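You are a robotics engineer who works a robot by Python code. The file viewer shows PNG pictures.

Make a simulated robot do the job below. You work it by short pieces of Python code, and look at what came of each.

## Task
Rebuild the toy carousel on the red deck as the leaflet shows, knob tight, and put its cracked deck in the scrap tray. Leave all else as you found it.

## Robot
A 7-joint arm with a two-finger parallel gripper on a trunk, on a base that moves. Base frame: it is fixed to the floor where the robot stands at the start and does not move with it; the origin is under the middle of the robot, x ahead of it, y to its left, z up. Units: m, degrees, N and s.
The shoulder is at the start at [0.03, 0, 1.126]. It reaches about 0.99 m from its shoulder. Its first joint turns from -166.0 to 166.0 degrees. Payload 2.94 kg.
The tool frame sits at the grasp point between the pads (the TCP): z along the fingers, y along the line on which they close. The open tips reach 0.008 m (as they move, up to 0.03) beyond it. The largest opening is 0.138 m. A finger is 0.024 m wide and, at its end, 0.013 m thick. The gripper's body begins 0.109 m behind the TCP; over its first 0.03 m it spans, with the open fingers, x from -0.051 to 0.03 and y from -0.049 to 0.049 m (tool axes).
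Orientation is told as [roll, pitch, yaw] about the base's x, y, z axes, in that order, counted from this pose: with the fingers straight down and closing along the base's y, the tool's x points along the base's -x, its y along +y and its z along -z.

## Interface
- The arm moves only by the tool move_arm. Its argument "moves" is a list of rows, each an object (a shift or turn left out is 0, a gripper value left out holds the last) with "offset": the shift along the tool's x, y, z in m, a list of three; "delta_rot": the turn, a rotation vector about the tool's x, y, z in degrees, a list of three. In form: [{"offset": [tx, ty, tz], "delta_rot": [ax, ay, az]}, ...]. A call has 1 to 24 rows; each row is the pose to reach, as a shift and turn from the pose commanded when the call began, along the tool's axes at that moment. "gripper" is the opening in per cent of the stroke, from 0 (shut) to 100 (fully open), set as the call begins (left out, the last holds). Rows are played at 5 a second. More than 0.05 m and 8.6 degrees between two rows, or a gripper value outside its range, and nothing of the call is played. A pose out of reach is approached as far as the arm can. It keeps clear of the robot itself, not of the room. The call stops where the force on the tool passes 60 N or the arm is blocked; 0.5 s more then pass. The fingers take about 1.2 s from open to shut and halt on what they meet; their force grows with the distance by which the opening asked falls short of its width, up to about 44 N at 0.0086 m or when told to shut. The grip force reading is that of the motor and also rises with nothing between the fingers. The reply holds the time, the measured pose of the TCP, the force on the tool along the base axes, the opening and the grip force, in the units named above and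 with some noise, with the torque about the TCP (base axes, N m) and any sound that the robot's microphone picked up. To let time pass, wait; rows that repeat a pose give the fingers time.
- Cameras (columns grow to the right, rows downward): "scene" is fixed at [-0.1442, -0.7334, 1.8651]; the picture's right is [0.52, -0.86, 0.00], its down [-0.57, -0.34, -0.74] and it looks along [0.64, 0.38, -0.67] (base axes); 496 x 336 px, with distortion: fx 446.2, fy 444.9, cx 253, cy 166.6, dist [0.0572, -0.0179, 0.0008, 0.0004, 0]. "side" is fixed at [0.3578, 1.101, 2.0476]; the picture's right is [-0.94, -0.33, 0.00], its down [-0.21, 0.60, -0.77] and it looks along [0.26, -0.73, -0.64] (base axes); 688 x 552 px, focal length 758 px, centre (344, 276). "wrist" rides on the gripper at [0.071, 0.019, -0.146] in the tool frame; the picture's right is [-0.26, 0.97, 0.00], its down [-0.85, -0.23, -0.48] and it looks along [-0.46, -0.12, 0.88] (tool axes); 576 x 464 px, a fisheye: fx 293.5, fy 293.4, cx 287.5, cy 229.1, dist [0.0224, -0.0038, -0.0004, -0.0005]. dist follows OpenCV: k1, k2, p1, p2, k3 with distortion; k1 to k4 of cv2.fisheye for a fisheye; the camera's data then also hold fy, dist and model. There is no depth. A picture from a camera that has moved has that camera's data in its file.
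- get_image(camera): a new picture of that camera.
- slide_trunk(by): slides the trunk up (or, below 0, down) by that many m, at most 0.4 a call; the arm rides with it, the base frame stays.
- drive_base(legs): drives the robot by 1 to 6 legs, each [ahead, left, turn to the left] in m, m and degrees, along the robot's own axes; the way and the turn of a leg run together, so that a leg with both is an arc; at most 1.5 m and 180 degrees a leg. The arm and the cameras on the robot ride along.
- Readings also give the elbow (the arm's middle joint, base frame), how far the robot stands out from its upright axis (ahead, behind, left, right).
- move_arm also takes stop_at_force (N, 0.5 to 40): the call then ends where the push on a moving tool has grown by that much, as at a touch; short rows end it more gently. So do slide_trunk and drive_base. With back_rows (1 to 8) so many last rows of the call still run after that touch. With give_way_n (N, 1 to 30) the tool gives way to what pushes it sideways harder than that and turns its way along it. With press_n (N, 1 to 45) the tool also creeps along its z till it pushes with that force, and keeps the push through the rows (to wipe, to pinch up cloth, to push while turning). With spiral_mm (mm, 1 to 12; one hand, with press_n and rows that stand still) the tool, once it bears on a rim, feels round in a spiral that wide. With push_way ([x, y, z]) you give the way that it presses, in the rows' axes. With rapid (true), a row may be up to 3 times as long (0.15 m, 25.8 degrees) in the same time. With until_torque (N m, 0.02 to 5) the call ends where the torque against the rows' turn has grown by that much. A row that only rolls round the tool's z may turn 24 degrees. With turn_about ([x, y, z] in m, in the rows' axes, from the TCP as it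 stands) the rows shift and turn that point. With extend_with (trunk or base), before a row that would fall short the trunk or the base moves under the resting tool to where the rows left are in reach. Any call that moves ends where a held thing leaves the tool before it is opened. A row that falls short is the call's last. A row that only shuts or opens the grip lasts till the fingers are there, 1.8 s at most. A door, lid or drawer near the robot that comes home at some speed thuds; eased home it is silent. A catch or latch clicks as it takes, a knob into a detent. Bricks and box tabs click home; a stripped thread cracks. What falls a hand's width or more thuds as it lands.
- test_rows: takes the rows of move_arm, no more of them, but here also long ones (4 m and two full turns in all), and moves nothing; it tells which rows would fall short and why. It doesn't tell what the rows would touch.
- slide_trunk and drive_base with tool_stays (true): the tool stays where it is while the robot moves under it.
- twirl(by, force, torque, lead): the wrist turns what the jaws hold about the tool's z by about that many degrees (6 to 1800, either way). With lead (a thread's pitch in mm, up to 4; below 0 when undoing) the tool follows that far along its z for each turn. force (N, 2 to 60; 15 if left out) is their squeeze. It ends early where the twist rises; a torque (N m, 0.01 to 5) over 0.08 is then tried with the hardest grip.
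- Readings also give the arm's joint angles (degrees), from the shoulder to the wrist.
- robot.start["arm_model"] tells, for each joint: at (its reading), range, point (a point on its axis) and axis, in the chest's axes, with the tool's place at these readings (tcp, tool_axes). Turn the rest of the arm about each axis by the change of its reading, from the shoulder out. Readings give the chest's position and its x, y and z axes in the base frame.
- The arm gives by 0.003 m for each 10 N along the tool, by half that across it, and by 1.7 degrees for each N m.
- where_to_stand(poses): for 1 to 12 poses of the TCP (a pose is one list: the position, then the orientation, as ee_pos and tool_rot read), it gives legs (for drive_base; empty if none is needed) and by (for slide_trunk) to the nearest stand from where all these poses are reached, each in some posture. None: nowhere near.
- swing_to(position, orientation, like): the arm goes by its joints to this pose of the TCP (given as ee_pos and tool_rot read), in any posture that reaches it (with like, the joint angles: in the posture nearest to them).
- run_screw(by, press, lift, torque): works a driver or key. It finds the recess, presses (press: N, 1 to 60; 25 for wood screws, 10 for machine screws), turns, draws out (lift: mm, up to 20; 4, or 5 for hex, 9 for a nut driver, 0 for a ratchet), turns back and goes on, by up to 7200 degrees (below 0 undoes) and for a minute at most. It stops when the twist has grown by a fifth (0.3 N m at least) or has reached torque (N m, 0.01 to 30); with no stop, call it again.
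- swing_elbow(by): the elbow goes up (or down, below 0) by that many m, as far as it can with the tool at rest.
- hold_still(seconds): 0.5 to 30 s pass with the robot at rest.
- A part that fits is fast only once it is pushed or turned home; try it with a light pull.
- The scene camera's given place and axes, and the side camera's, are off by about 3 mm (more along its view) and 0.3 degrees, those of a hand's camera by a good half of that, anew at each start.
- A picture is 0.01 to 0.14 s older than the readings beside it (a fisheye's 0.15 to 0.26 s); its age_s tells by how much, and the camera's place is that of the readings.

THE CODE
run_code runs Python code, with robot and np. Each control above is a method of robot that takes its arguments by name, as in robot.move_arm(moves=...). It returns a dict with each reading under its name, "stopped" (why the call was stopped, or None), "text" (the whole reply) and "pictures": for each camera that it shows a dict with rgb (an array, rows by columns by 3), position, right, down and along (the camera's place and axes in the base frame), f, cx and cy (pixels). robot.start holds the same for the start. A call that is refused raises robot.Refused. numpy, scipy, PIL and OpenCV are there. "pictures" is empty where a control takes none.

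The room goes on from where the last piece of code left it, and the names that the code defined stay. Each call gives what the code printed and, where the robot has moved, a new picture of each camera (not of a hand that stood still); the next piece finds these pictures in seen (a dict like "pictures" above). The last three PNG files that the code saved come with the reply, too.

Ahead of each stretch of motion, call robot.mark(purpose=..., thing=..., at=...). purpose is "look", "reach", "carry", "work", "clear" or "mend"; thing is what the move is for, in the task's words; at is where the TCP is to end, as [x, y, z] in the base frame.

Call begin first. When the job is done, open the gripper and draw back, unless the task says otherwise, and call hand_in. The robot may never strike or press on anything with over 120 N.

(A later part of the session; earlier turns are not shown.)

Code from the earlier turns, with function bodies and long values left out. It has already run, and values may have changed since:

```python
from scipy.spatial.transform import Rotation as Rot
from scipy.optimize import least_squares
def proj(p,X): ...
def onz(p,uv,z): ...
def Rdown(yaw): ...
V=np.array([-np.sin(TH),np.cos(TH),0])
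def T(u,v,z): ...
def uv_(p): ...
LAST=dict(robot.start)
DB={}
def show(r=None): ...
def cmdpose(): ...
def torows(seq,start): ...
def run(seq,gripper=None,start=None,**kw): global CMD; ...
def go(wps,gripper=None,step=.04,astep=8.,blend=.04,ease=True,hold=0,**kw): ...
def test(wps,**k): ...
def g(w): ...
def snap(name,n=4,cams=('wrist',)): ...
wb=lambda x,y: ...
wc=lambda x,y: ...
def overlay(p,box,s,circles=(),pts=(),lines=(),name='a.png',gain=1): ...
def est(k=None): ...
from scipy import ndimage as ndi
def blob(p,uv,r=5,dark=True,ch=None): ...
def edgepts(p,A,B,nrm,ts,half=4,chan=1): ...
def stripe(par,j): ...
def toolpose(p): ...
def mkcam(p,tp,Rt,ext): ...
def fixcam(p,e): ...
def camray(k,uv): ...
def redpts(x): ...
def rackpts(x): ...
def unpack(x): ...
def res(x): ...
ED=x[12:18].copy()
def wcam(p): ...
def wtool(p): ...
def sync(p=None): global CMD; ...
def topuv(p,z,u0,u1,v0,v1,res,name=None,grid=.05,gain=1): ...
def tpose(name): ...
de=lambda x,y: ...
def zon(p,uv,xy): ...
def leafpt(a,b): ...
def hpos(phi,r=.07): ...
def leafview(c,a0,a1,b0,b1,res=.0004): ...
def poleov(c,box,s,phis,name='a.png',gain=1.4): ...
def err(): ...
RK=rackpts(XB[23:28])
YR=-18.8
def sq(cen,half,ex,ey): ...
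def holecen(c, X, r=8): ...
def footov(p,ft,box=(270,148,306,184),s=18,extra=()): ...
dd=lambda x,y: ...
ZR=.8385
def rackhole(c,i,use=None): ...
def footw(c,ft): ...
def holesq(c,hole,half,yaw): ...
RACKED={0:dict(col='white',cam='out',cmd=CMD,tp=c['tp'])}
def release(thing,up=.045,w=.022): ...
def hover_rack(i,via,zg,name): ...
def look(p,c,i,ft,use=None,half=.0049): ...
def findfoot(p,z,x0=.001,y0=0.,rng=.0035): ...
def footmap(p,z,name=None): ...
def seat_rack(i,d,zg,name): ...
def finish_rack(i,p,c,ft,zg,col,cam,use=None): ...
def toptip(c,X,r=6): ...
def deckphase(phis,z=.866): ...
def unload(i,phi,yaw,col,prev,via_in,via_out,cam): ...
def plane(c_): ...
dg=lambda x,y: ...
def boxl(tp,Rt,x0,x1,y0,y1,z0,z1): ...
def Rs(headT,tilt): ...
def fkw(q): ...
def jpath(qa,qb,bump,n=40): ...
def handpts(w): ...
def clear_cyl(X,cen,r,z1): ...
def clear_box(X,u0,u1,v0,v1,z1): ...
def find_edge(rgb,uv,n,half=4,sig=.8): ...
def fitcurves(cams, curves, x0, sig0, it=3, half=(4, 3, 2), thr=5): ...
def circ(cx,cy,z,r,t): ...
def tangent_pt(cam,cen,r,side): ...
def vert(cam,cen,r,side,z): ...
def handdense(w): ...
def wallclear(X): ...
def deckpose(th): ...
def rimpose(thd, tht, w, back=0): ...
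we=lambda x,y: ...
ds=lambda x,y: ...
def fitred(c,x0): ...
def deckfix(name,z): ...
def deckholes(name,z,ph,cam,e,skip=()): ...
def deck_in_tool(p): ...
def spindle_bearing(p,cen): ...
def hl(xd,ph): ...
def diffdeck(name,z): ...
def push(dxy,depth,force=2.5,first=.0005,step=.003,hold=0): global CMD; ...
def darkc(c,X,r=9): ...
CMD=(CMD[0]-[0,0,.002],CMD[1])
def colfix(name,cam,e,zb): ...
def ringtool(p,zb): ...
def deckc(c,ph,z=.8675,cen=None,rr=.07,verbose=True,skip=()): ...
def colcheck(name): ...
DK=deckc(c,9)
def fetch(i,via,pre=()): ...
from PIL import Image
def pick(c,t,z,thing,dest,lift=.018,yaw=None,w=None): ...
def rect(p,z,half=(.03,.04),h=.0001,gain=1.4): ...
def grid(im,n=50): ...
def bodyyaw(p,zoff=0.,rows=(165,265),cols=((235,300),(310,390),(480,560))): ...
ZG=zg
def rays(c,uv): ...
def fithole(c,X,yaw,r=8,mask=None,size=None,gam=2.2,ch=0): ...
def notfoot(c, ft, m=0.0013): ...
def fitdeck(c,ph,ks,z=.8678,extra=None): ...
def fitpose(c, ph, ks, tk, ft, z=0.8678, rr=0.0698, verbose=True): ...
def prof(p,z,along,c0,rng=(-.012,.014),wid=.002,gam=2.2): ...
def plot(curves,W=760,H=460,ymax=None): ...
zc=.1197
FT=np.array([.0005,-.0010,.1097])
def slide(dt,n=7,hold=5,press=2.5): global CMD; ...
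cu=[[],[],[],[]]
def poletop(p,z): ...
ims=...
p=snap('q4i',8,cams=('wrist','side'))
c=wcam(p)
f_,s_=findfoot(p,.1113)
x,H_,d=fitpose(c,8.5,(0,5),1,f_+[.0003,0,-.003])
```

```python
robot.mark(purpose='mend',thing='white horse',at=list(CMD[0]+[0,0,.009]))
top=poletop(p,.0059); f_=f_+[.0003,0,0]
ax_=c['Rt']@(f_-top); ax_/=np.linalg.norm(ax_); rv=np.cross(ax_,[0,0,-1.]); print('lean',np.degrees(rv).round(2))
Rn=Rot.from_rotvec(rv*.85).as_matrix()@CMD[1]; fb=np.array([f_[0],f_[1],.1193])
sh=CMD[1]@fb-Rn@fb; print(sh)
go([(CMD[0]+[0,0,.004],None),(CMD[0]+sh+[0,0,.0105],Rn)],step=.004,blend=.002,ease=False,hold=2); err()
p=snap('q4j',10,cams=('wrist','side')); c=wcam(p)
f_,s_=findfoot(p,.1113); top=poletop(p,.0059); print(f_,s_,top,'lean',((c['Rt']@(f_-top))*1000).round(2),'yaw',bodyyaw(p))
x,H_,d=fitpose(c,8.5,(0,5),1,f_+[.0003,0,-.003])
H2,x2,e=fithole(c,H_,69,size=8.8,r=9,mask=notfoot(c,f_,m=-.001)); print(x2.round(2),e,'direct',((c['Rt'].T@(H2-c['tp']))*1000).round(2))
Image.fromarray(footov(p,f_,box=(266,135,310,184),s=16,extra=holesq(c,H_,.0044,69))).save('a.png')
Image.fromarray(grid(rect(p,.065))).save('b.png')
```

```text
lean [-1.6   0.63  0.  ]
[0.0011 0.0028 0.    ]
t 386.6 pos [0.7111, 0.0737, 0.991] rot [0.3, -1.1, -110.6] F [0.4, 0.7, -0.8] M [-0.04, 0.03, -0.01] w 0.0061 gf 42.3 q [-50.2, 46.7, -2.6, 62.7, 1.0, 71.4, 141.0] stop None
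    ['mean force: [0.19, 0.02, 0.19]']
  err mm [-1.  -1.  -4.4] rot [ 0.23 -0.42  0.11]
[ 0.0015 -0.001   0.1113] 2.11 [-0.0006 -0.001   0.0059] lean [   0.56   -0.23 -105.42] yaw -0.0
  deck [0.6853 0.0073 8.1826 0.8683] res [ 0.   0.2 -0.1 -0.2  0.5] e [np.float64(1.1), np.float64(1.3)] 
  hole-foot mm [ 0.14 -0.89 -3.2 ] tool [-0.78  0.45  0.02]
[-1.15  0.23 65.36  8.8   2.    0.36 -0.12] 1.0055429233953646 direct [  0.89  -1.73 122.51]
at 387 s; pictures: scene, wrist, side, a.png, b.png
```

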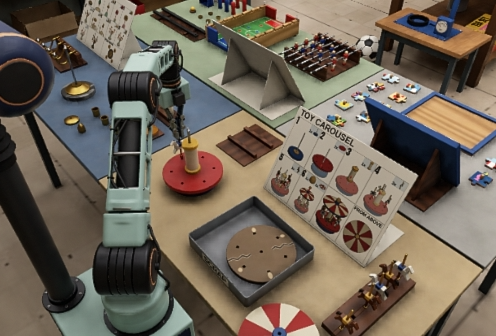

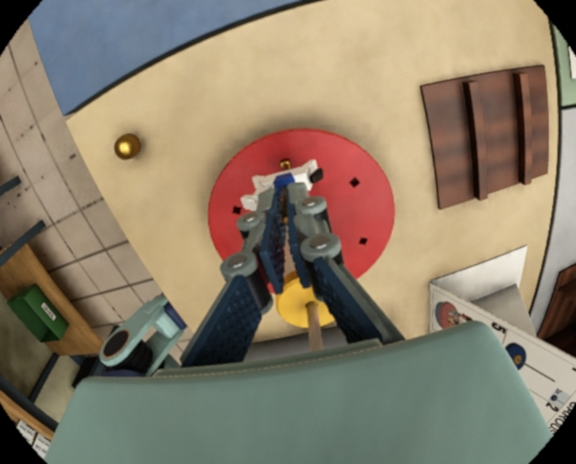

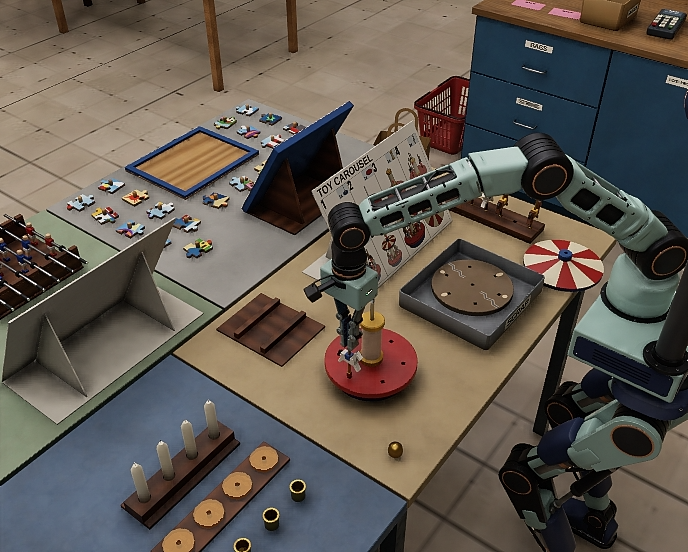

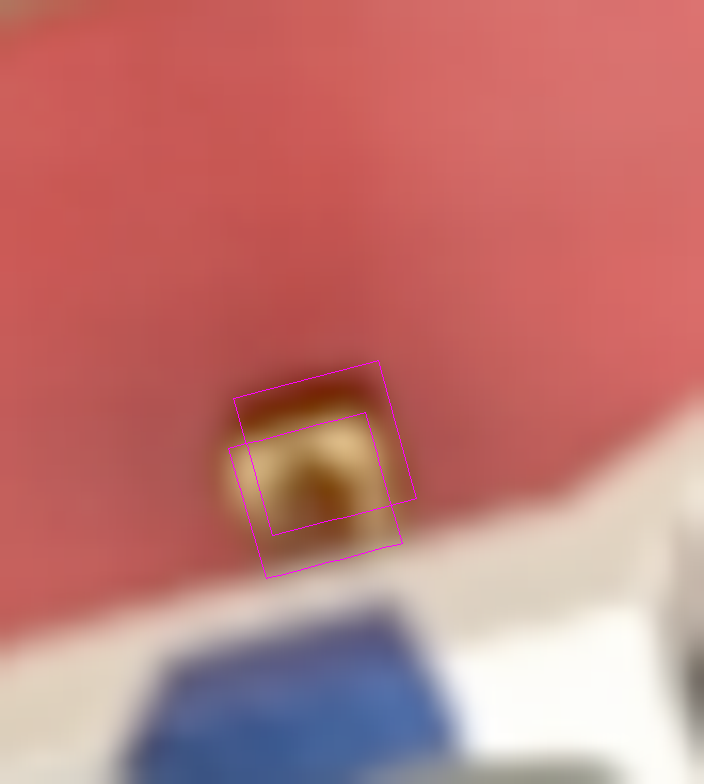

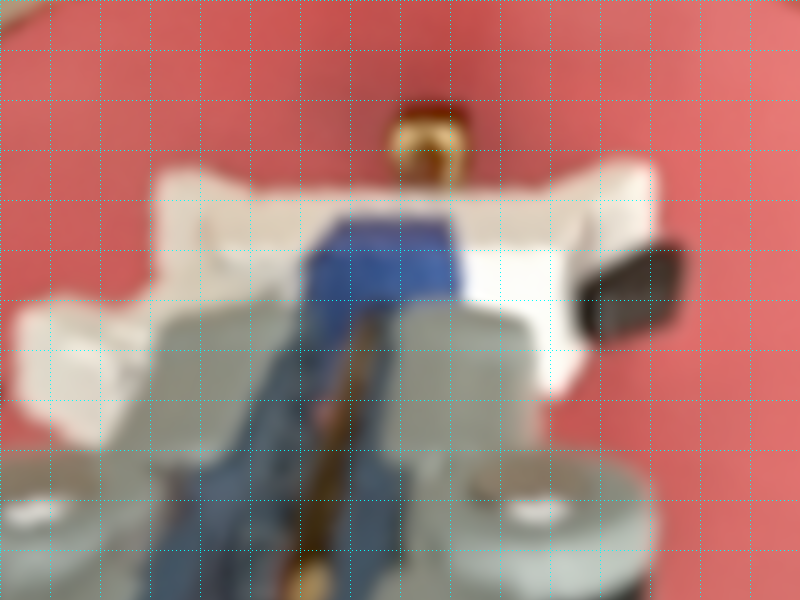

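```python
def allholes(nm,ph,z=.8678,ks=range(6)):
    cc=wcam(DB[nm]); d0=deckc(cc,ph,verbose=False); q=[]
    for k in ks:
        X=circ(d0[0],d0[1],z,.07,d0[2]+60*k); uv=proj(cc,X)
        if not(12<uv[0]<564 and 12<uv[1]<452): continue
        sz=.0088/np.linalg.norm(X-cc['position'])*293
        H_,x,e=fithole(cc,X,d0[2]+60*k,r=int(sz*.75+1.5),mask=notfoot(cc,np.array([-.0003,-.001,.1113])) if (nm=='q4a_wr' and k==1) else None)
        if e<3 and 7.5<x[3]<10: q.append((k,H_,x,e,uv))
    if len(q)<3: print(nm,'few',len(q)); return
    f=lambda x:np.concatenate([(circ(x[0],x[1],z,x[3],x[2]+60*k)-H_)[:2]*1000 for k,H_,_,_,_ in q])
    s=least_squares(f,[d0[0],d0[1],d0[2],.07],x_scale=[.001,.001,1,.001])
    print(nm,'tp',cc['tp'].round(3),s.x.round(4))
    for i,(k,H_,x,e,uv) in enumerate(q): print('    ',k,'res',s.fun[2*i:2*i+2].round(2),'size',x[3].round(2),'rot',(x[2]-s.x[2]-60*k).round(1),'e',round(e,1),uv.round())
for nm in ('f8_wr','g1_wr','g2_wr','g3_wr','g4_wr','g5_wr','g6_wr','g7_wr','g8_wr','q4a_wr'):
    try: allholes(nm,9)
    except Exception as ex: print(nm,ex)
```

```text
f8_wr need at least one array to concatenate
g1_wr need at least one array to concatenate
g2_wr need at least one array to concatenate
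g3_wr need at least one array to concatenate
g4_wr tp [0.684 0.005 1.178] [0.6841 0.0071 8.9737 0.0698]
     1 res [ 0.16 -0.01] size 8.88 rot 0.5 e 1.0 [332. 121.]
     2 res [-0.16 -0.08] size 8.9 rot -1.6 e 0.9 [301.  87.]
     3 res [-0.01 -0.01] size 8.6 rot -1.1 e 1.0 [256.  98.]
     4 res [0.01 0.1 ] size 8.91 rot -2.0 e 0.7 [244. 141.]
g5_wr tp [0.686 0.007 1.175] [0.685  0.0071 9.0153 0.07  ]
     1 res [ 0.13 -0.04] size 8.73 rot 0.7 e 0.6 [331. 121.]
     2 res [-0.14 -0.07] size 8.58 rot -1.7 e 1.0 [300.  87.]
     3 res [-0.05  0.04] size 8.88 rot 1.0 e 0.6 [254.  98.]
     4 res [0.06 0.07] size 9.11 rot 0.7 e 1.0 [242. 141.]
g6_wr tp [0.686 0.008 1.144] [0.6843 0.0067 9.0051 0.07  ]
     1 res [ 0.03 -0.08] size 8.76 rot 1.9 e 1.0 [333. 124.]
     2 res [-0.09  0.08] size 8.77 rot 1.1 e 0.8 [300.  88.]
     3 res [ 0.03 -0.02] size 8.86 rot -0.3 e 1.0 [251.  99.]
     4 res [0.02 0.02] size 8.88 rot 0.0 e 1.1 [239. 145.]
g7_wr tp [0.686 0.006 0.996] [0.6847 0.0067 9.0732 0.07  ]
     1 res [ 0.09 -0.05] size 8.74 rot 0.1 e 1.0 [357. 146.]
     2 res [-0.11 -0.03] size 8.71 rot 0.7 e 1.0 [309.  91.]
     3 res [-0.04  0.03] size 8.76 rot -0.0 e 0.8 [234. 109.]
     4 res [0.05 0.05] size 8.77 rot -1.2 e 1.5 [217. 177.]
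g8_wr tp [0.686 0.006 0.996] [0.6846 0.0067 9.0659 0.0701]
     1 res [ 0.09 -0.05] size 8.71 rot 0.9 e 1.2 [357. 146.]
     2 res [-0.13 -0.04] size 8.75 rot 1.1 e 0.9 [309.  91.]
     3 res [-0.03  0.06] size 8.76 rot -0.0 e 0.9 [234. 109.]
     4 res [0.06 0.03] size 8.7 rot -0.6 e 1.2 [217. 177.]
q4a_wr tp [0.71  0.07  1.021] [0.6849 0.0065 8.969  0.07  ]
     0 res [-0.18  0.04] size 8.67 rot 0.9 e 1.4 [348. 174.]
     1 res [0.1  0.03] size 8.86 rot 1.3 e 1.0 [286. 155.]
     5 res [ 0.08 -0.07] size 8.75 rot 2.9 e 2.0 [356. 229.]
at 387 s; pictures: none, as the robot has not moved
```

```python
def deckmask(c,X,dil=2):
    im=c['rgb'].astype(float); R_,G_=im[...,0],im[...,1]
    bad=((R_-G_<.27*R_)&(G_>62))|((R_-G_<.1*R_)&(G_>25)&False)
    uv=proj(c,X); yy,xx=np.mgrid[:464,:576]; far=np.hypot(xx-uv[0],yy-uv[1])>6.3
    bad|=far&(R_-G_<.3*R_); bad&=np.hypot(xx-uv[0],yy-uv[1])>2.5
    bad=ndi.distance_transform_edt(~bad)<=dil
    return lambda px,P:~bad[px[:,1].astype(int),px[:,0].astype(int)]
def fitpose2(c,ph,ks,tk,z=.8678,rr=.07,ft=None,verbose=True,cen=None):
    d0=deckc(c,ph,skip=[k for k in range(6) if k not in ks],verbose=False); q=[]
    for k in ks:
        X=circ(d0[0],d0[1],z,rr,d0[2]+60*k)
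        for it in range(2): X,x,e=fithole(c,X,d0[2]+60*k,size=8.8,r=7,mask=notfoot(c,ft) if k==tk else deckmask(c,X))
        q.append((k,proj(c,X),e))
    f=lambda x:np.r_[np.concatenate([(proj(c,circ(x[0],x[1],x[3],rr,x[2]+60*k))-uv)/(.12*max(1,e/2)) for k,uv,e in q]),(x[3]-z)/.0006]
    s=least_squares(f,[d0[0],d0[1],d0[2],z],x_scale=[.001,.001,1,.001]); x=s.x
    H_=circ(x[0],x[1],x[3],rr,x[2]+60*tk); ht=c['Rt'].T@(H_-c['tp'])
    if verbose: print('  deck',x.round(4),'res',s.fun.round(1),'e',[round(float(a[2]),1) for a in q],'hole in tool',(ht*1000).round(2))
    return x,H_,ht
cc=wcam(DB['q4a_wr'])
for ks in ((0,1,5),(0,5),(0,2),(0,2,5),(0,1,2,5)): print(ks,end=''); fitpose2(cc,9,ks,1,ft=np.array([-.0003,-.001,.1113]))
H2,x2,e=fithole(cc,np.array([.7099,.0718,.8678]),69,size=8.8,mask=notfoot(cc,np.array([-.0003,-.001,.1113]))); print('direct',((cc['Rt'].T@(H2-cc['tp']))*1000).round(2))
for nm in ('q4b','q4c','q4d','q4e','q4f','q4g','q4h','q4j'):
    cc=wcam(DB[nm+'_wr']); print(nm)
    for ks in ((0,5),(0,2),(0,2,5)): print(ks,end=''); fitpose2(cc,8.7,ks,1)
```

```text
(0, 1, 5)  deck [0.6849 0.0065 8.9706 0.8678] res [-1.3  0.5  0.4 -0.6  0.9  0.2 -0. ] e [1.4, 1.0, 1.9] hole in tool [  1.16  -0.58 153.62]
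(0, 5)  deck [0.685  0.0068 8.7284 0.8678] res [-0.  -0.1  0.   0.1 -0.1] e [1.4, 1.9] hole in tool [  1.43  -0.24 153.66]
(0, 2)  deck [0.685  0.0066 8.9943 0.8682] res [-0.4  0.1  0.4 -0.1  0.7] e [1.4, 1.8] hole in tool [  1.31  -0.53 153.2 ]
(0, 2, 5)  deck [0.6849 0.0066 8.9558 0.868 ] res [-1.1  0.3  0.2 -0.6  0.9  0.3  0.3] e [1.4, 1.8, 1.9] hole in tool [  1.25  -0.57 153.45]
(0, 1, 2, 5)  deck [0.6849 0.0066 8.9764 0.8679] res [-1.3  0.5  0.2 -0.6  0.3 -0.1  0.9  0.3  0.2] e [1.4, 1.0, 1.8, 1.9] hole in tool [  1.19  -0.61 153.51]
direct [  1.09  -0.66 153.61]
q4b
(0, 5)  deck [0.6854 0.0085 8.8232 0.8672] res [-0.2 -0.9  0.3  1.1 -1.1] e [1.3, 1.4] hole in tool [  1.88  -0.52 127.92]
(0, 2)  deck [0.6855 0.0082 8.8868 0.8671] res [ 0.5 -0.1 -0.5  0.2 -1.2] e [1.3, 1.7] hole in tool [  1.67  -0.48 128.  ]
(0, 2, 5)  deck [0.6854 0.0082 8.8936 0.8668] res [-0.2 -0.4 -0.4 -0.2  0.7  0.8 -1.6] e [1.3, 1.7, 1.4] hole in tool [  1.62  -0.53 128.26]
q4c
(0, 5)  deck [0.6856 0.0079 8.7986 0.8674] res [-0.1 -0.5  0.1  0.6 -0.6] e [1.2, 1.2] hole in tool [ -0.56  -1.57 125.29]
(0, 2)  deck [0.6857 0.0076 8.9475 0.8675] res [ 0.2 -0.  -0.2  0.1 -0.5] e [1.2, 1.8] hole in tool [ -0.77  -1.63 125.26]
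(0, 2, 5)  deck [0.6856 0.0076 8.925  0.8672] res [-0.5  0.1 -0.3 -0.3  0.9  0.4 -0.9] e [1.2, 1.8, 1.2] hole in tool [ -0.83  -1.67 125.49]
q4d
(0, 5)  deck [0.6842 0.0066 8.8675 0.8677] res [-0.  -0.1  0.   0.2 -0.2] e [0.8, 1.2] hole in tool [ -0.81  -1.67 120.44]
(0, 2)  deck [0.6842 0.0064 9.0051 0.8677] res [ 0.1 -0.  -0.1  0.  -0.1] e [0.8, 1.6] hole in tool [ -0.96  -1.76 120.41]
(0, 2, 5)  deck [0.6841 0.0064 8.9754 0.8676] res [-0.4  0.3 -0.2 -0.3  0.6  0.1 -0.4] e [0.8, 1.6, 1.2] hole in tool [ -1.    -1.78 120.54]
q4e
(0, 5)  deck [0.6852 0.0072 8.8712 0.8678] res [ 0.   0.  -0.  -0.1  0.1] e [0.9, 1.6] hole in tool [  0.18  -0.36 121.97]
(0, 2)  deck [0.6851 0.0073 9.0469 0.8685] res [-0.5  0.1  0.5 -0.2  1.1] e [0.9, 1.5] hole in tool [  0.27  -0.62 121.33]
(0, 2, 5)  deck [0.6851 0.0072 9.0366 0.8683] res [-1.1  0.1  0.5 -0.5  0.6  0.4  0.8] e [0.9, 1.5, 1.6] hole in tool [  0.22  -0.66 121.51]
q4f
(0, 5)  deck [0.6844 0.0075 8.9713 0.8676] res [-0.  -0.2  0.1  0.3 -0.3] e [1.0, 1.1] hole in tool [ -0.7   -0.79 119.44]
(0, 2)  deck [0.6844 0.0073 8.9711 0.8674] res [ 0.3 -0.1 -0.3  0.1 -0.7] e [1.0, 1.3] hole in tool [ -0.85  -0.71 119.72]
(0, 2, 5)  deck [0.6844 0.0073 8.9615 0.8673] res [ 0.2  0.  -0.4  0.1  0.1 -0.  -0.8] e [0.9, 1.3, 1.1] hole in tool [ -0.86  -0.72 119.75]
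q4g
(0, 5)  deck [0.6856 0.0075 8.4498 0.8679] res [ 0.   0.1 -0.  -0.1  0.1] e [1.1, 1.3] hole in tool [ -0.09  -0.79 118.75]
(0, 2)  deck [0.6857 0.0071 8.5765 0.8672] res [ 0.4 -0.1 -0.4  0.2 -1. ] e [1.1, 1.3] hole in tool [ -0.47  -0.73 119.38]
(0, 2, 5)  deck [0.6856 0.0071 8.5054 0.8672] res [ 0.3  0.8 -0.8 -0.1  0.5 -0.7 -1. ] e [1.1, 1.3, 1.3] hole in tool [ -0.51  -0.72 119.39]
q4h
(0, 5)  deck [0.6847 0.0077 8.5213 0.8677] res [-0.  -0.1  0.   0.1 -0.1] e [1.2, 1.1] hole in tool [  1.33  -0.7  118.53]
(0, 2)  deck [0.6847 0.0074 8.5444 0.8671] res [ 0.5 -0.1 -0.5  0.2 -1.2] e [1.2, 1.7] hole in tool [  1.04  -0.56 119.14]
(0, 2, 5)  deck [0.6847 0.0074 8.5065 0.8671] res [ 0.5  0.4 -0.7  0.1  0.2 -0.4 -1.1] e [1.2, 1.7, 1.1] hole in tool [  1.03  -0.55 119.12]
q4j
(0, 5)  deck [0.6852 0.0071 8.1863 0.8678] res [-0. -0.  0.  0. -0.] e [1.1, 1.3] hole in tool [  1.    -0.67 123.03]
(0, 2)  deck [0.6852 0.0068 8.3831 0.8676] res [ 0.1 -0.  -0.1  0.1 -0.3] e [1.1, 2.2] hole in tool [  0.73  -0.76 123.18]
(0, 2, 5)  deck [0.6851 0.0068 8.3206 0.8675] res [-0.4  0.6 -0.4 -0.4  0.8 -0.2 -0.5] e [1.1, 2.2, 1.3] hole in tool [  0.68  -0.77 123.31]
at 387 s; pictures: none, as the robot has not moved
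```

```python
def measure(nm,ph,ks,tk,zf,n=8,show_=True):
    # zf: tool z of the foot's top for findfoot; gives hole minus foot bottom
    p=snap(nm,n) if nm+'_wr' not in DB else DB[nm+'_wr']; c=wcam(p)
    f_,s_=findfoot(p,zf); top=poletop(p,zf-.1054); ax_=(f_+[.0003,0,0]-top)/.1054
    fb=f_+[.00045,0,0]+ax_*.0082
    x,H_,ht=fitpose2(c,ph,ks,tk,ft=f_); H_=H_-c['Rt']@np.array([.0001,.00005,0])
    d=H_-footw(c,fb); dt=c['Rt'].T@(d*[1,1,0]); yw=np.degrees(np.arctan2(-c['Rt'][1,0],-c['Rt'][0,0]))
    dy=(x[2]+60*tk-yw+45)%90-45
    print('  foot',(fb*1000).round(2),s_,'lean',((c['Rt']@ax_)[:2]*57.3).round(2),'| hole-foot world',(d*1000).round(2),'tool',(dt[:2]*1000).round(2),'yaw to go',round(dy,2))
    if show_: Image.fromarray(footov(p,f_,box=(266,135,310,184),s=14,extra=holesq(c,H_,.0044,x[2]+60*tk))).save('a.png')
    return d,dy,x
d,dy,x=measure('q4j',8.4,(0,2,5),1,.1113)
def Rz(a): return Rot.from_rotvec([0,0,np.radians(a)]).as_matrix()
robot.mark(purpose='carry',thing='white horse',at=[CMD[0][0]+d[0],CMD[0][1]+d[1],ZG+.031])
go([(CMD[0]+[d[0]*.9,d[1]*.9,-.0015],Rz(dy)@CMD[1])],ease=False,hold=2); err()
d,dy,x=measure('q4k',8.4,(0,2,5),1,.1113)
```

```text
deck [0.6851 0.0068 8.3206 0.8675] res [-0.4  0.6 -0.4 -0.4  0.8 -0.2 -0.5] e [1.1, 2.2, 1.3] hole in tool [  0.68  -0.77 123.31]
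  foot [  2.14  -1.   119.5 ] 2.11 lean [0.36 0.03] | hole-foot world [-0.38 -1.6  -3.78] tool [-1.63  0.2 ] yaw to go -1.13
t 387.4 pos [0.7121, 0.0721, 0.9902] rot [0.3, -1.2, -111.9] F [1.3, -0.2, -0.1] M [-0.02, -0.03, -0.05] w 0.0061 gf 42.6 q [-50.2, 46.7, -2.9, 62.8, 1.2, 71.3, 142.0] stop None
    ['mean force: [0.05, -0.22, -0.22]']
  err mm [-0.1 -1.2 -3.4] rot [ 0.13 -0.39 -0.06]
  deck [0.6852 0.0079 8.0595 0.8674] res [ 0.  -0.6  0.   0.1 -0.   0.6 -0.6] e [1.3, 1.4, 1.1] hole in tool [  2.94  -2.17 122.86]
  foot [  2.14  -1.11 119.5 ] 2.14 lean [ 0.27 -0.01] | hole-foot world [-0.78  1.   -3.38] tool [ 0.63 -1.09] yaw to go -0.08
at 387 s; pictures: scene, wrist, side, a.png
```

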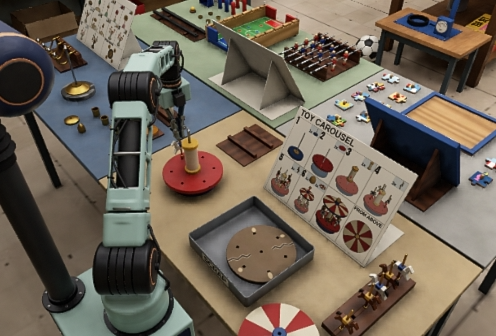

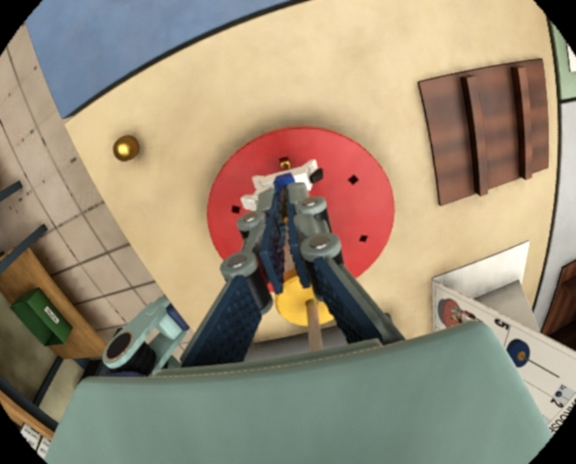

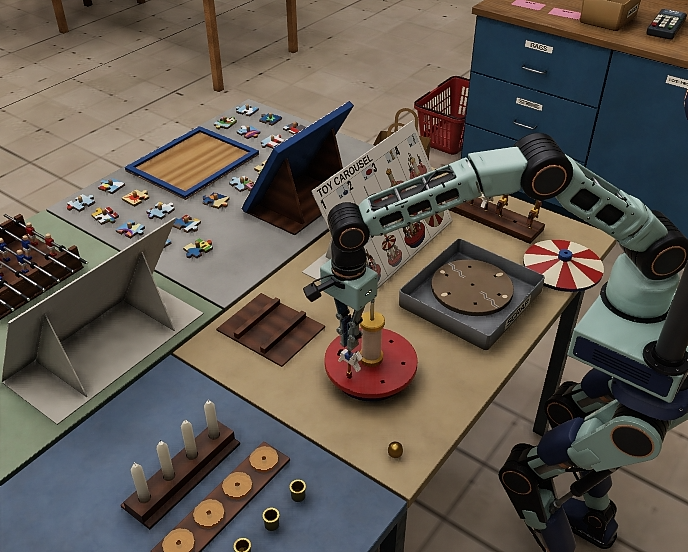

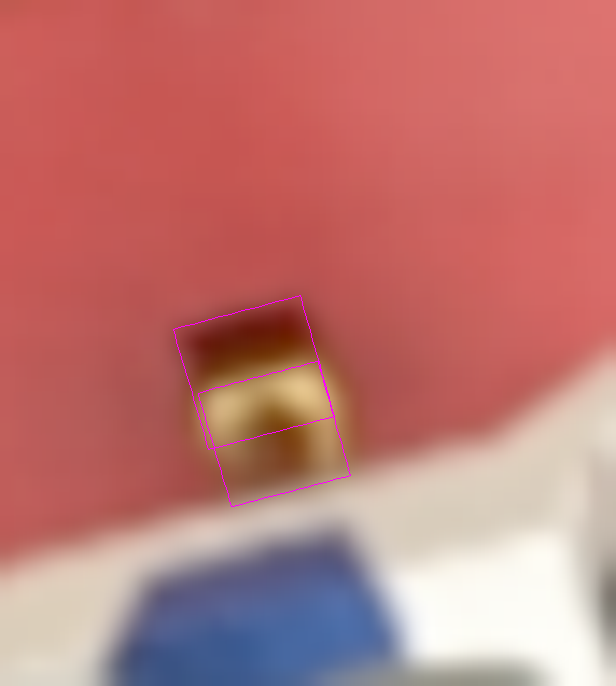

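```python
SH=np.array([.175,-.244,0])
def radtan():
    r=(CMD[0]-SH)*[1,1,0]; r/=np.linalg.norm(r); return r,np.array([-r[1],r[0],0])
STEPS=[]
def micro(nm,dr,dt,dz,ph,ks,tk,zf,dyaw=0):
    r_,t_=radtan(); n=max(1,int(np.ceil(abs(dz)/4)))
    p0,R0=CMD; dd=(r_*dr+t_*dt+[0,0,dz])/1000
    run([(p0+dd*(i+1)/n,Rz(dyaw*(i+1)/n)@R0) for i in range(n)]+[(p0+dd,Rz(dyaw)@R0)]*2); show()
    d,dy,x=measure(nm,ph,ks,tk,zf); o=np.array([d@r_,d@t_,d[2]])*1000; print('  to go rad,tan,z',o.round(2)); STEPS.append((nm,dr,dt,dz,dyaw,o,LAST['joint angles']))
    return o,dy,x
o,dy,x=micro('q4l',-.35,1.15,-2.,8.2,(0,2,5),1,.1113)
```

```text
t 388.0 pos [0.709, 0.0715, 0.9887] rot [0.3, -1.2, -111.9] F [-0.2, -0.3, 0.8] M [-0.05, 0.0, 0.01] w 0.0061 gf 43.3 q [-50.3, 46.6, -2.9, 63.3, 1.2, 70.9, 142.1] stop None
    ['mean force: [-0.44, -0.16, 0.15]']
  deck [0.6843 0.0067 8.3936 0.8674] res [-0.3  0.  -0.2 -0.2  0.6  0.3 -0.7] e [1.3, 1.8, 1.2] hole in tool [  2.66  -0.47 120.41]
  foot [  2.13  -0.9  119.5 ] 2.14 lean [ 0.36 -0.1 ] | hole-foot world [ 0.51  0.24 -0.92] tool [0.42 0.39] yaw to go 0.19
  to go rad,tan,z [ 0.57 -0.05 -0.92]
at 388 s; pictures: scene, wrist, side, a.png
```

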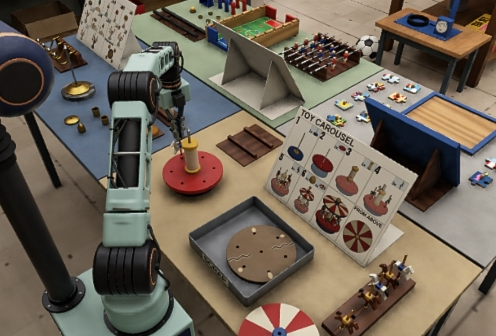

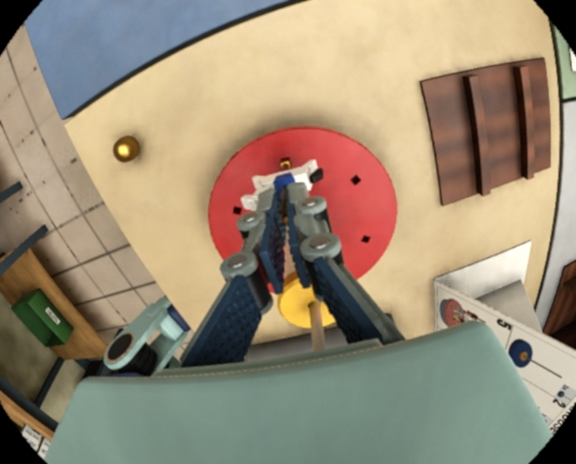

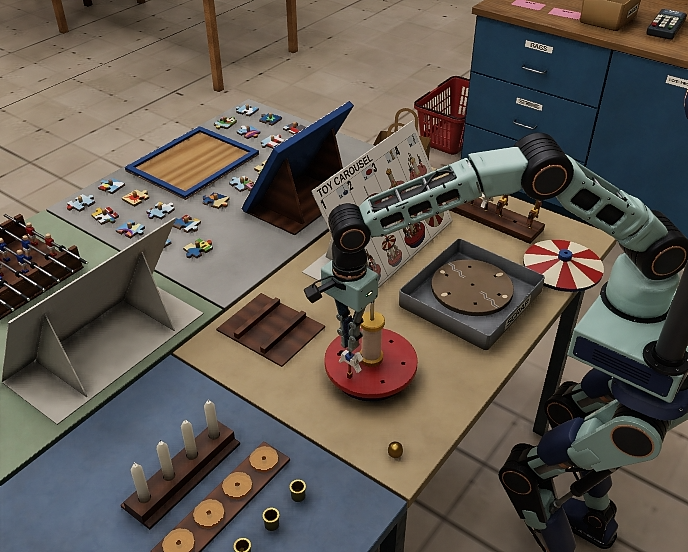

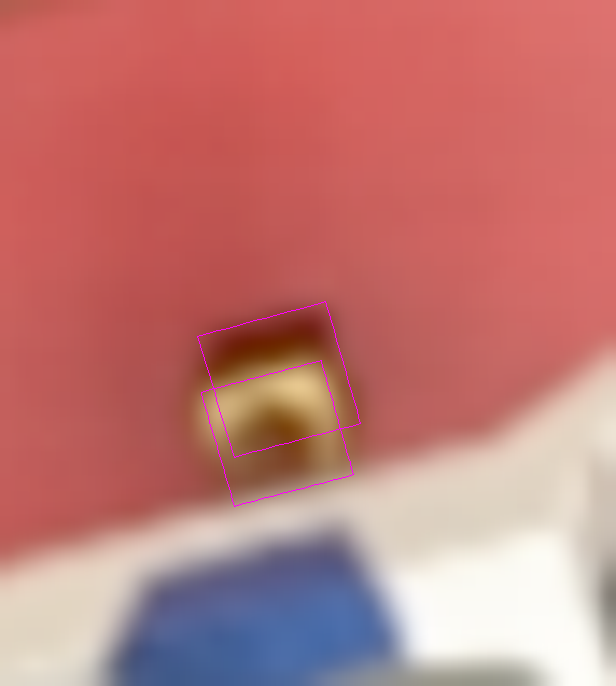

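```python
r_,t_=radtan()
r=push(r_*.0004,.015,force=2.,first=.0008,step=.002); err()
d,dy,x=measure('q4m',8.3,(0,2,5),1,.1113)
```

```text
push: went 0.0141 stopped True pos [0.7101, 0.0725, 0.9765] F [0.3, -0.4, 1.2] M [-0.01, -0.01, 0.0] w 0.0061 t 390.3 []
  err mm [-1.3 -1.6 -1.5] rot [ 0.13 -0.39 -0.06]
  deck [0.6841 0.0062 8.3907 0.8674] res [-0.5  0.2 -0.2 -0.4  0.8  0.3 -0.7] e [0.9, 1.1, 1.6] hole in tool [  1.17  -0.38 108.73]
  foot [  0.73  -0.79 119.5 ] 1.87 lean [ 0.11 -0.75] | hole-foot world [ 0.49  0.41 10.76] tool [0.57 0.3 ] yaw to go 0.2
at 390 s; pictures: scene, wrist, side, a.png
```

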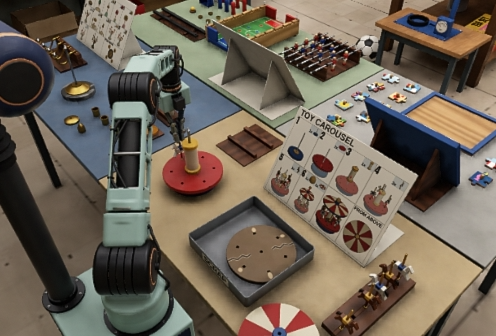

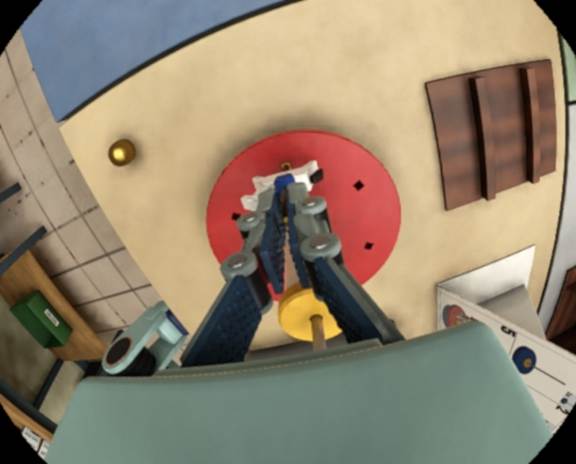

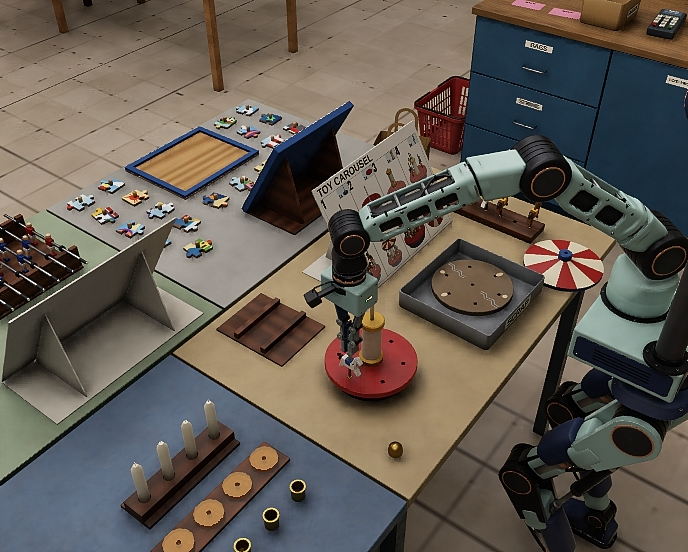

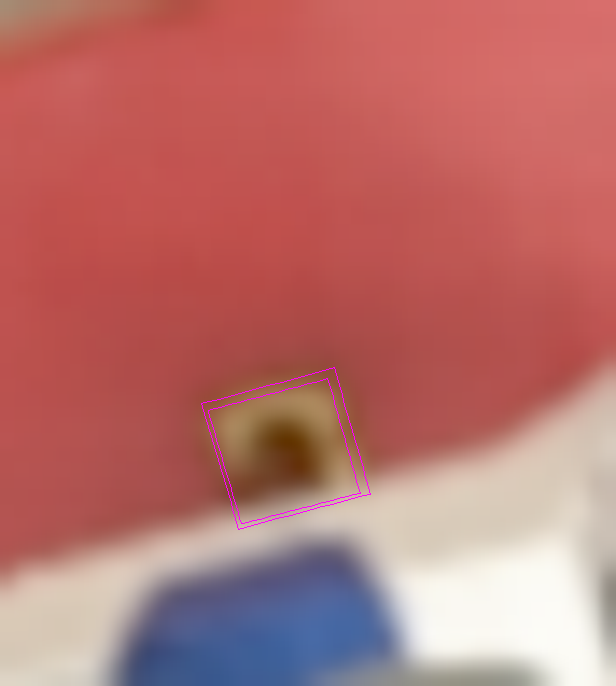

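```python
cb=wcam(DB['p4b_wr']); csd=fixcam(DB['p4b_si'],ED)
sidepx={0:(220,176),1:(348,238),2:(506,286),3:(656,336),5:(990,436)}
wrpx={1:(597,1167),2:(517,1003),3:(437,796),5:(166,246)}
TOP={}
for i in (0,1,2,3,5):
    s_uv=np.array(sidepx[i])/10+[440,150]-.45; a=onz(csd,s_uv,.940)
    b=onz(cb,np.array(wrpx[i])/5+[215,90]-.4,.940) if i in wrpx else a
    TOP[i]=(a+b)/2; print(i,(uv_(a-RK[i])[:2]*1000).round(1),(uv_(b-RK[i])[:2]*1000).round(1))
def fetch(i,via,pre=(),w=.034):
    col=RACKED[i]['col']; H=RK[i]+[-.0005,-.0003,0]
    robot.mark(purpose='reach',thing=col+' horse',at=list(H+[0,0,.947]))
    if len(pre): go(list(pre),step=.04,ease=False)
    go(via+[(H+[0,0,1.02],Rdown(YR)),(H+[0,0,.982],Rdown(YR))],gripper=g(w),blend=.03,hold=1); err()
    p=snap('p%da'%i,6); c=wcam(p)
    t=toptip(c,TOP[i],5)[1]; print('top - hole uv mm',(uv_(t-RK[i])[:2]*1000).round(1),'tool - hole',(uv_(c['tp']-RK[i])[:2]*1000).round(1))
    overlay(c,(220,110,360,250),4,[(t[0],t[1],.94,.003,10)],pts=[RK[i]+[0,0,ZR]],name='b.png',gain=1.4)
    return c,t
a=release('white horse',up=.05)
via=[(CMD[0]*[1,1,0]+[0,0,1.09],None),(T(.70,-.2,1.09),Rdown(-45)),(T(.738,-.44,1.06),Rdown(YR))]
test([(a,None)]+via+[(RK[2]+[0,0,.947],Rdown(YR))])
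go([(a,None)],step=.025,ease=False)
c,t=fetch(2,via)
```

```text
0 [-0.2  0.3] [-0.2  0.3]
1 [0.8 6. ] [-3.9  7.6]
2 [-0.3  0.6] [-2.8  1.3]
3 [ 0.7 -2.5] [-1.2 -2.1]
5 [ -2.  -14.1] [ -0.6 -15.7]
every row is in reach
t 391.9 pos [0.7105, 0.0737, 1.0264] rot [0.3, -1.2, -111.9] F [-0.7, 0.6, 0.0] M [-0.01, 0.03, -0.01] w 0.0218 gf 0.0 q [-50.5, 45.3, -3.2, 59.4, 1.4, 76.1, 142.1] stop None
t 397.8 pos [0.5648, -0.6713, 0.9809] rot [0.1, -0.3, -19.0] F [-0.4, 1.1, 0.1] M [-0.01, 0.01, 0.0] w 0.0341 gf 0.1 q [25.1, 38.8, -7.9, 79.0, 5.9, 62.4, -32.6] stop None
  err mm [-1.7  0.4 -0.8] rot [-0.   -0.32 -0.2 ]
top - hole uv mm [-0.3 -0.5] tool - hole [-1.8 -0.5]
at 398 s; pictures: scene, wrist, side, b.png
```

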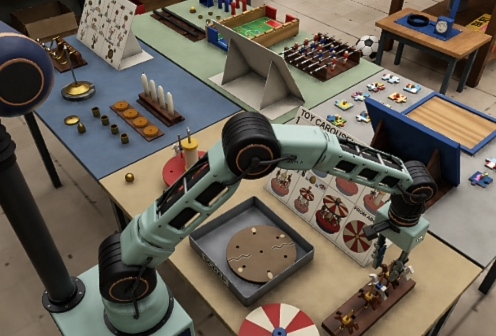

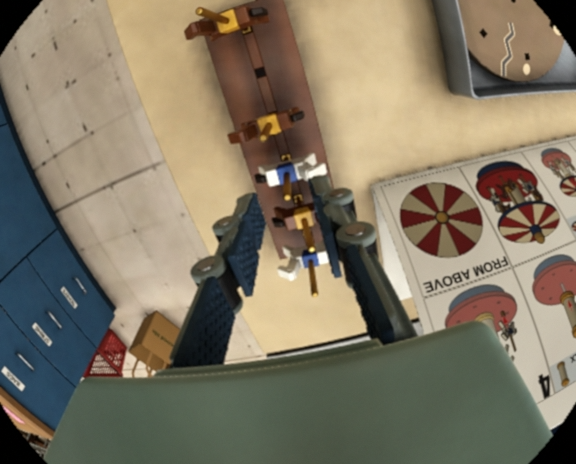

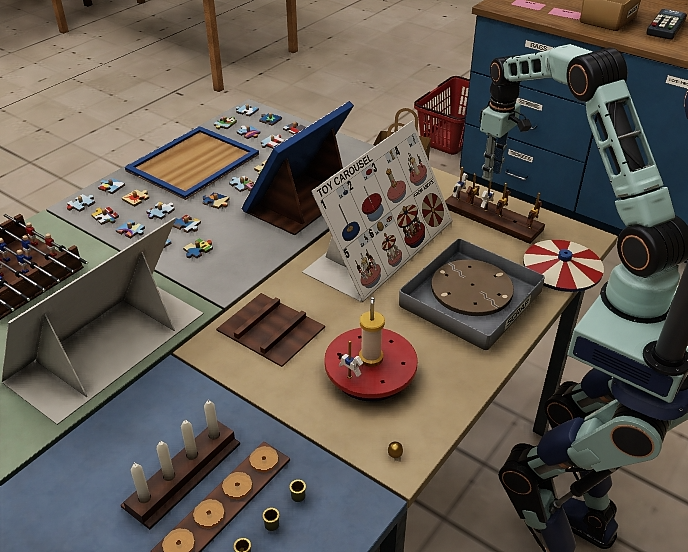

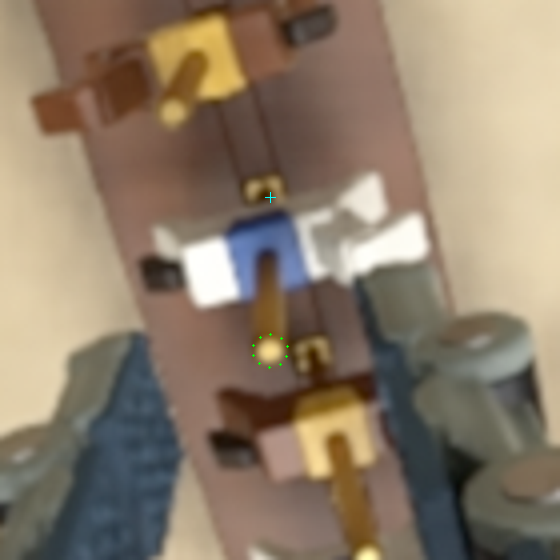

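```python
zg=pick(c,t-.0004*V,.947,'white horse',hpos(-51)+[0,0,.978]); ZG=zg; ZF=.113+zg-.9476
p=snap('p2c',6); c=wcam(p)
f_,s_=findfoot(p,ZF); top=poletop(p,ZF-.1054); print(zg,f_,s_,top,bodyyaw(p))
Image.fromarray(grid(rect(p,.065))).save('b.png')
```

```text
t 399.0 pos [0.5662, -0.672, 0.944] rot [0.1, -0.3, -19.0] F [0.5, -0.5, 0.7] M [0.01, 0.01, 0.02] w 0.0341 gf 0.0 q [25.2, 41.5, -7.5, 80.6, 6.3, 58.1, -32.7] stop None
  err mm [-1.3  1.1 -2.4] rot [-0.   -0.32 -0.2 ]
t 400.1 pos [0.5662, -0.672, 0.9439] rot [0.1, -0.3, -19.0] F [-0.5, 0.0, -0.1] M [0.01, -0.03, 0.03] w 0.0061 gf 42.3 q [25.2, 41.5, -7.5, 80.7, 6.3, 58.1, -32.7] stop None
    ['mean force: [0.26, -0.12, -0.11]']
t 401.4 pos [0.5671, -0.6721, 0.9619] rot [0.1, -0.3, -19.0] F [0.7, 0.2, -0.6] M [0.0, 0.0, 0.01] w 0.0061 gf 43.0 q [25.1, 40.4, -7.6, 79.5, 6.0, 60.3, -32.5] stop None
0.944247881750045 [ 0.0001 -0.0003  0.1096] 2.22 [-0.0002 -0.0011  0.0042] -2.6
at 401 s; pictures: scene, wrist, side, b.png
```

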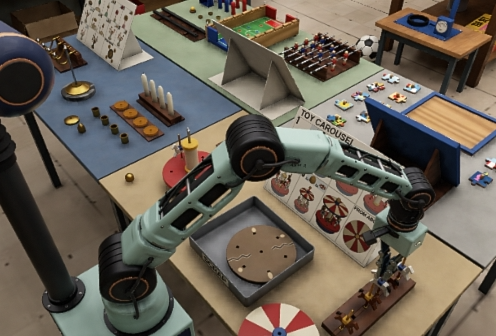

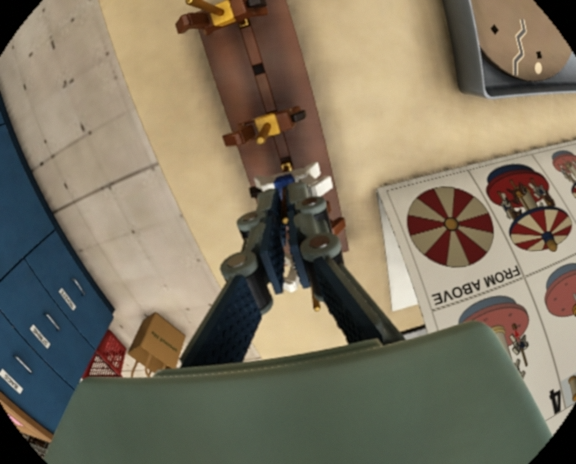

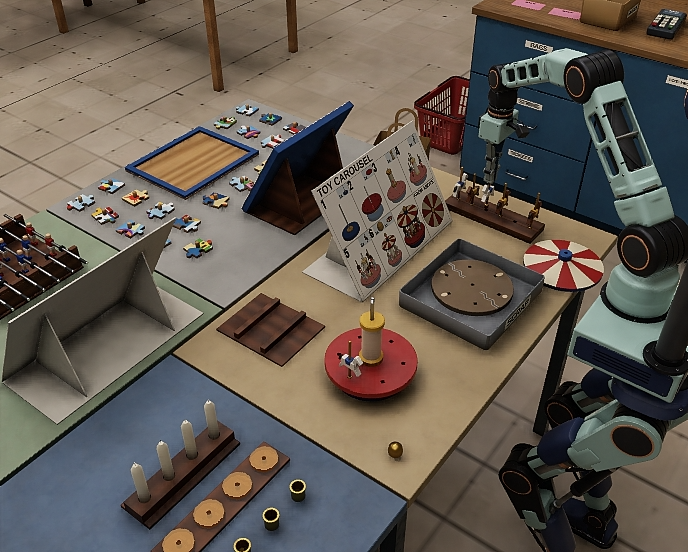

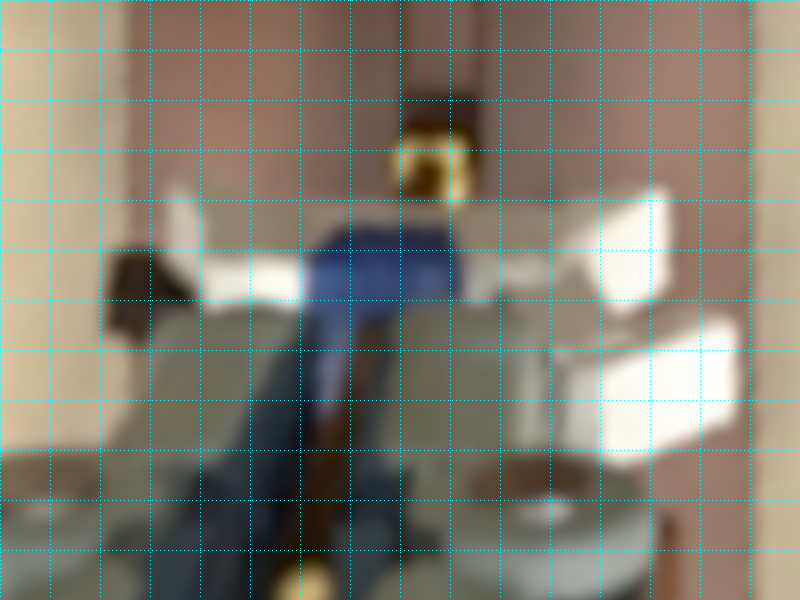

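```python
PH=8.35
def hover(tk,mode,via,gap=.028,tan=-.003,hy=0.,thing='white horse'):
    hole=circ(DK[0],DK[1],.8678,.07,PH+60*tk); yaw=(PH+60*tk+(180 if mode=='out' else 0)+hy+180)%360-180
    Rh=Rdown(yaw); r=(hole-SH)*[1,1,0]; r/=np.linalg.norm(r); tl=np.array([-r[1],r[0],0])
    tgt=hole-Rh@np.array([f_[0]+.0005,f_[1],0]); tgt[2]=.8678+ZF+.0082+gap
    robot.mark(purpose='carry',thing=thing,at=[tgt[0],tgt[1],ZG+.031])
    tgt=tgt+tl*tan
    wps=[(CMD[0]*[1,1,0]+[0,0,1.035],None)]+via+[(tgt*[1,1,0]+tl*tan+[0,0,1.05],Rh),(tgt,Rh)]
    test(wps); go(wps,blend=.03,hold=1); err()
def bodyyaw2(p,zoff=0.):
    # the body's lower edge against the red deck, left and right of the foot
    im=rect(p,.065+zoff,gain=1).astype(float); v=im[...,0]/np.maximum(im[...,1]+im[...,2],1) ; v2=im[...,0]
    out=[]
    for ch in (ndi.gaussian_filter(im[...,1],3,order=(1,0)),-ndi.gaussian_filter(v2,3,order=(1,0))):
        cs=np.r_[275:375:5,490:535:5]; rs=[]
        for j in cs:
            w=ch[170:228,j]; w=np.clip(w-.5*w.max(),0,None); rs.append((w*np.arange(170,228)).sum()/max(w.sum(),1e-9))
        k=np.polyfit(cs,rs,1); out.append((round(float(np.degrees(np.arctan(k[0]))),2),round(float(np.std(rs-np.polyval(k,cs))),1)))
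    return out
for k in ('q4a','q4j','q4l'): print(k,bodyyaw2(DB[k+'_wr']))
hover(5,'in',[(T(.735,-.38,1.05),Rdown(-22)),(T(.725,.05,1.05),Rdown(-46))],hy=.7)
d,dy,x=measure('q2a',PH,(0,4,5),5,ZF); print(bodyyaw2(DB['q2a_wr'],ZF-.1113))
r_,t_=radtan(); print('to go',np.array([d@r_,d@t_,d[2]])*1000)
Image.fromarray(grid(rect(DB['q2a_wr'],.065))).save('b.png')
```

```text
q4a [(0.26, 0.6), (-3.13, 9.6)]
q4j [(-0.09, 0.7), (-0.53, 15.3)]
q4l [(0.11, 0.8), (-1.1, 16.8)]
every row is in reach
t 405.9 pos [0.7288, -0.0516, 1.0116] rot [0.5, 0.0, -51.0] F [0.6, 0.3, -0.3] M [0.01, -0.03, 0.0] w 0.0061 gf 42.6 q [-37.3, 37.9, -0.8, 75.0, 0.7, 66.7, 69.8] stop None
  err mm [-1.  -0.9 -2. ] rot [ 0.31 -0.39 -0.05]
  deck [0.6847 0.0072 8.3545 0.8666] res [-0.1 -0.4 -1.4 -0.7  1.5  1.1 -2. ] e [1.2, 1.4, 1.9] hole in tool [  3.67   1.07 144.65]
  foot [  0.7   -0.57 117.85] 2.13 lean [0.37 0.76] | hole-foot world [ -0.38   3.38 -26.79] tool [2.86 1.83] yaw to go -0.69
[(0.31, 0.8), (-2.39, 8.5)]
to go [  0.7447   3.3148 -26.7875]
at 406 s; pictures: scene, wrist, side, a.png, b.png
```

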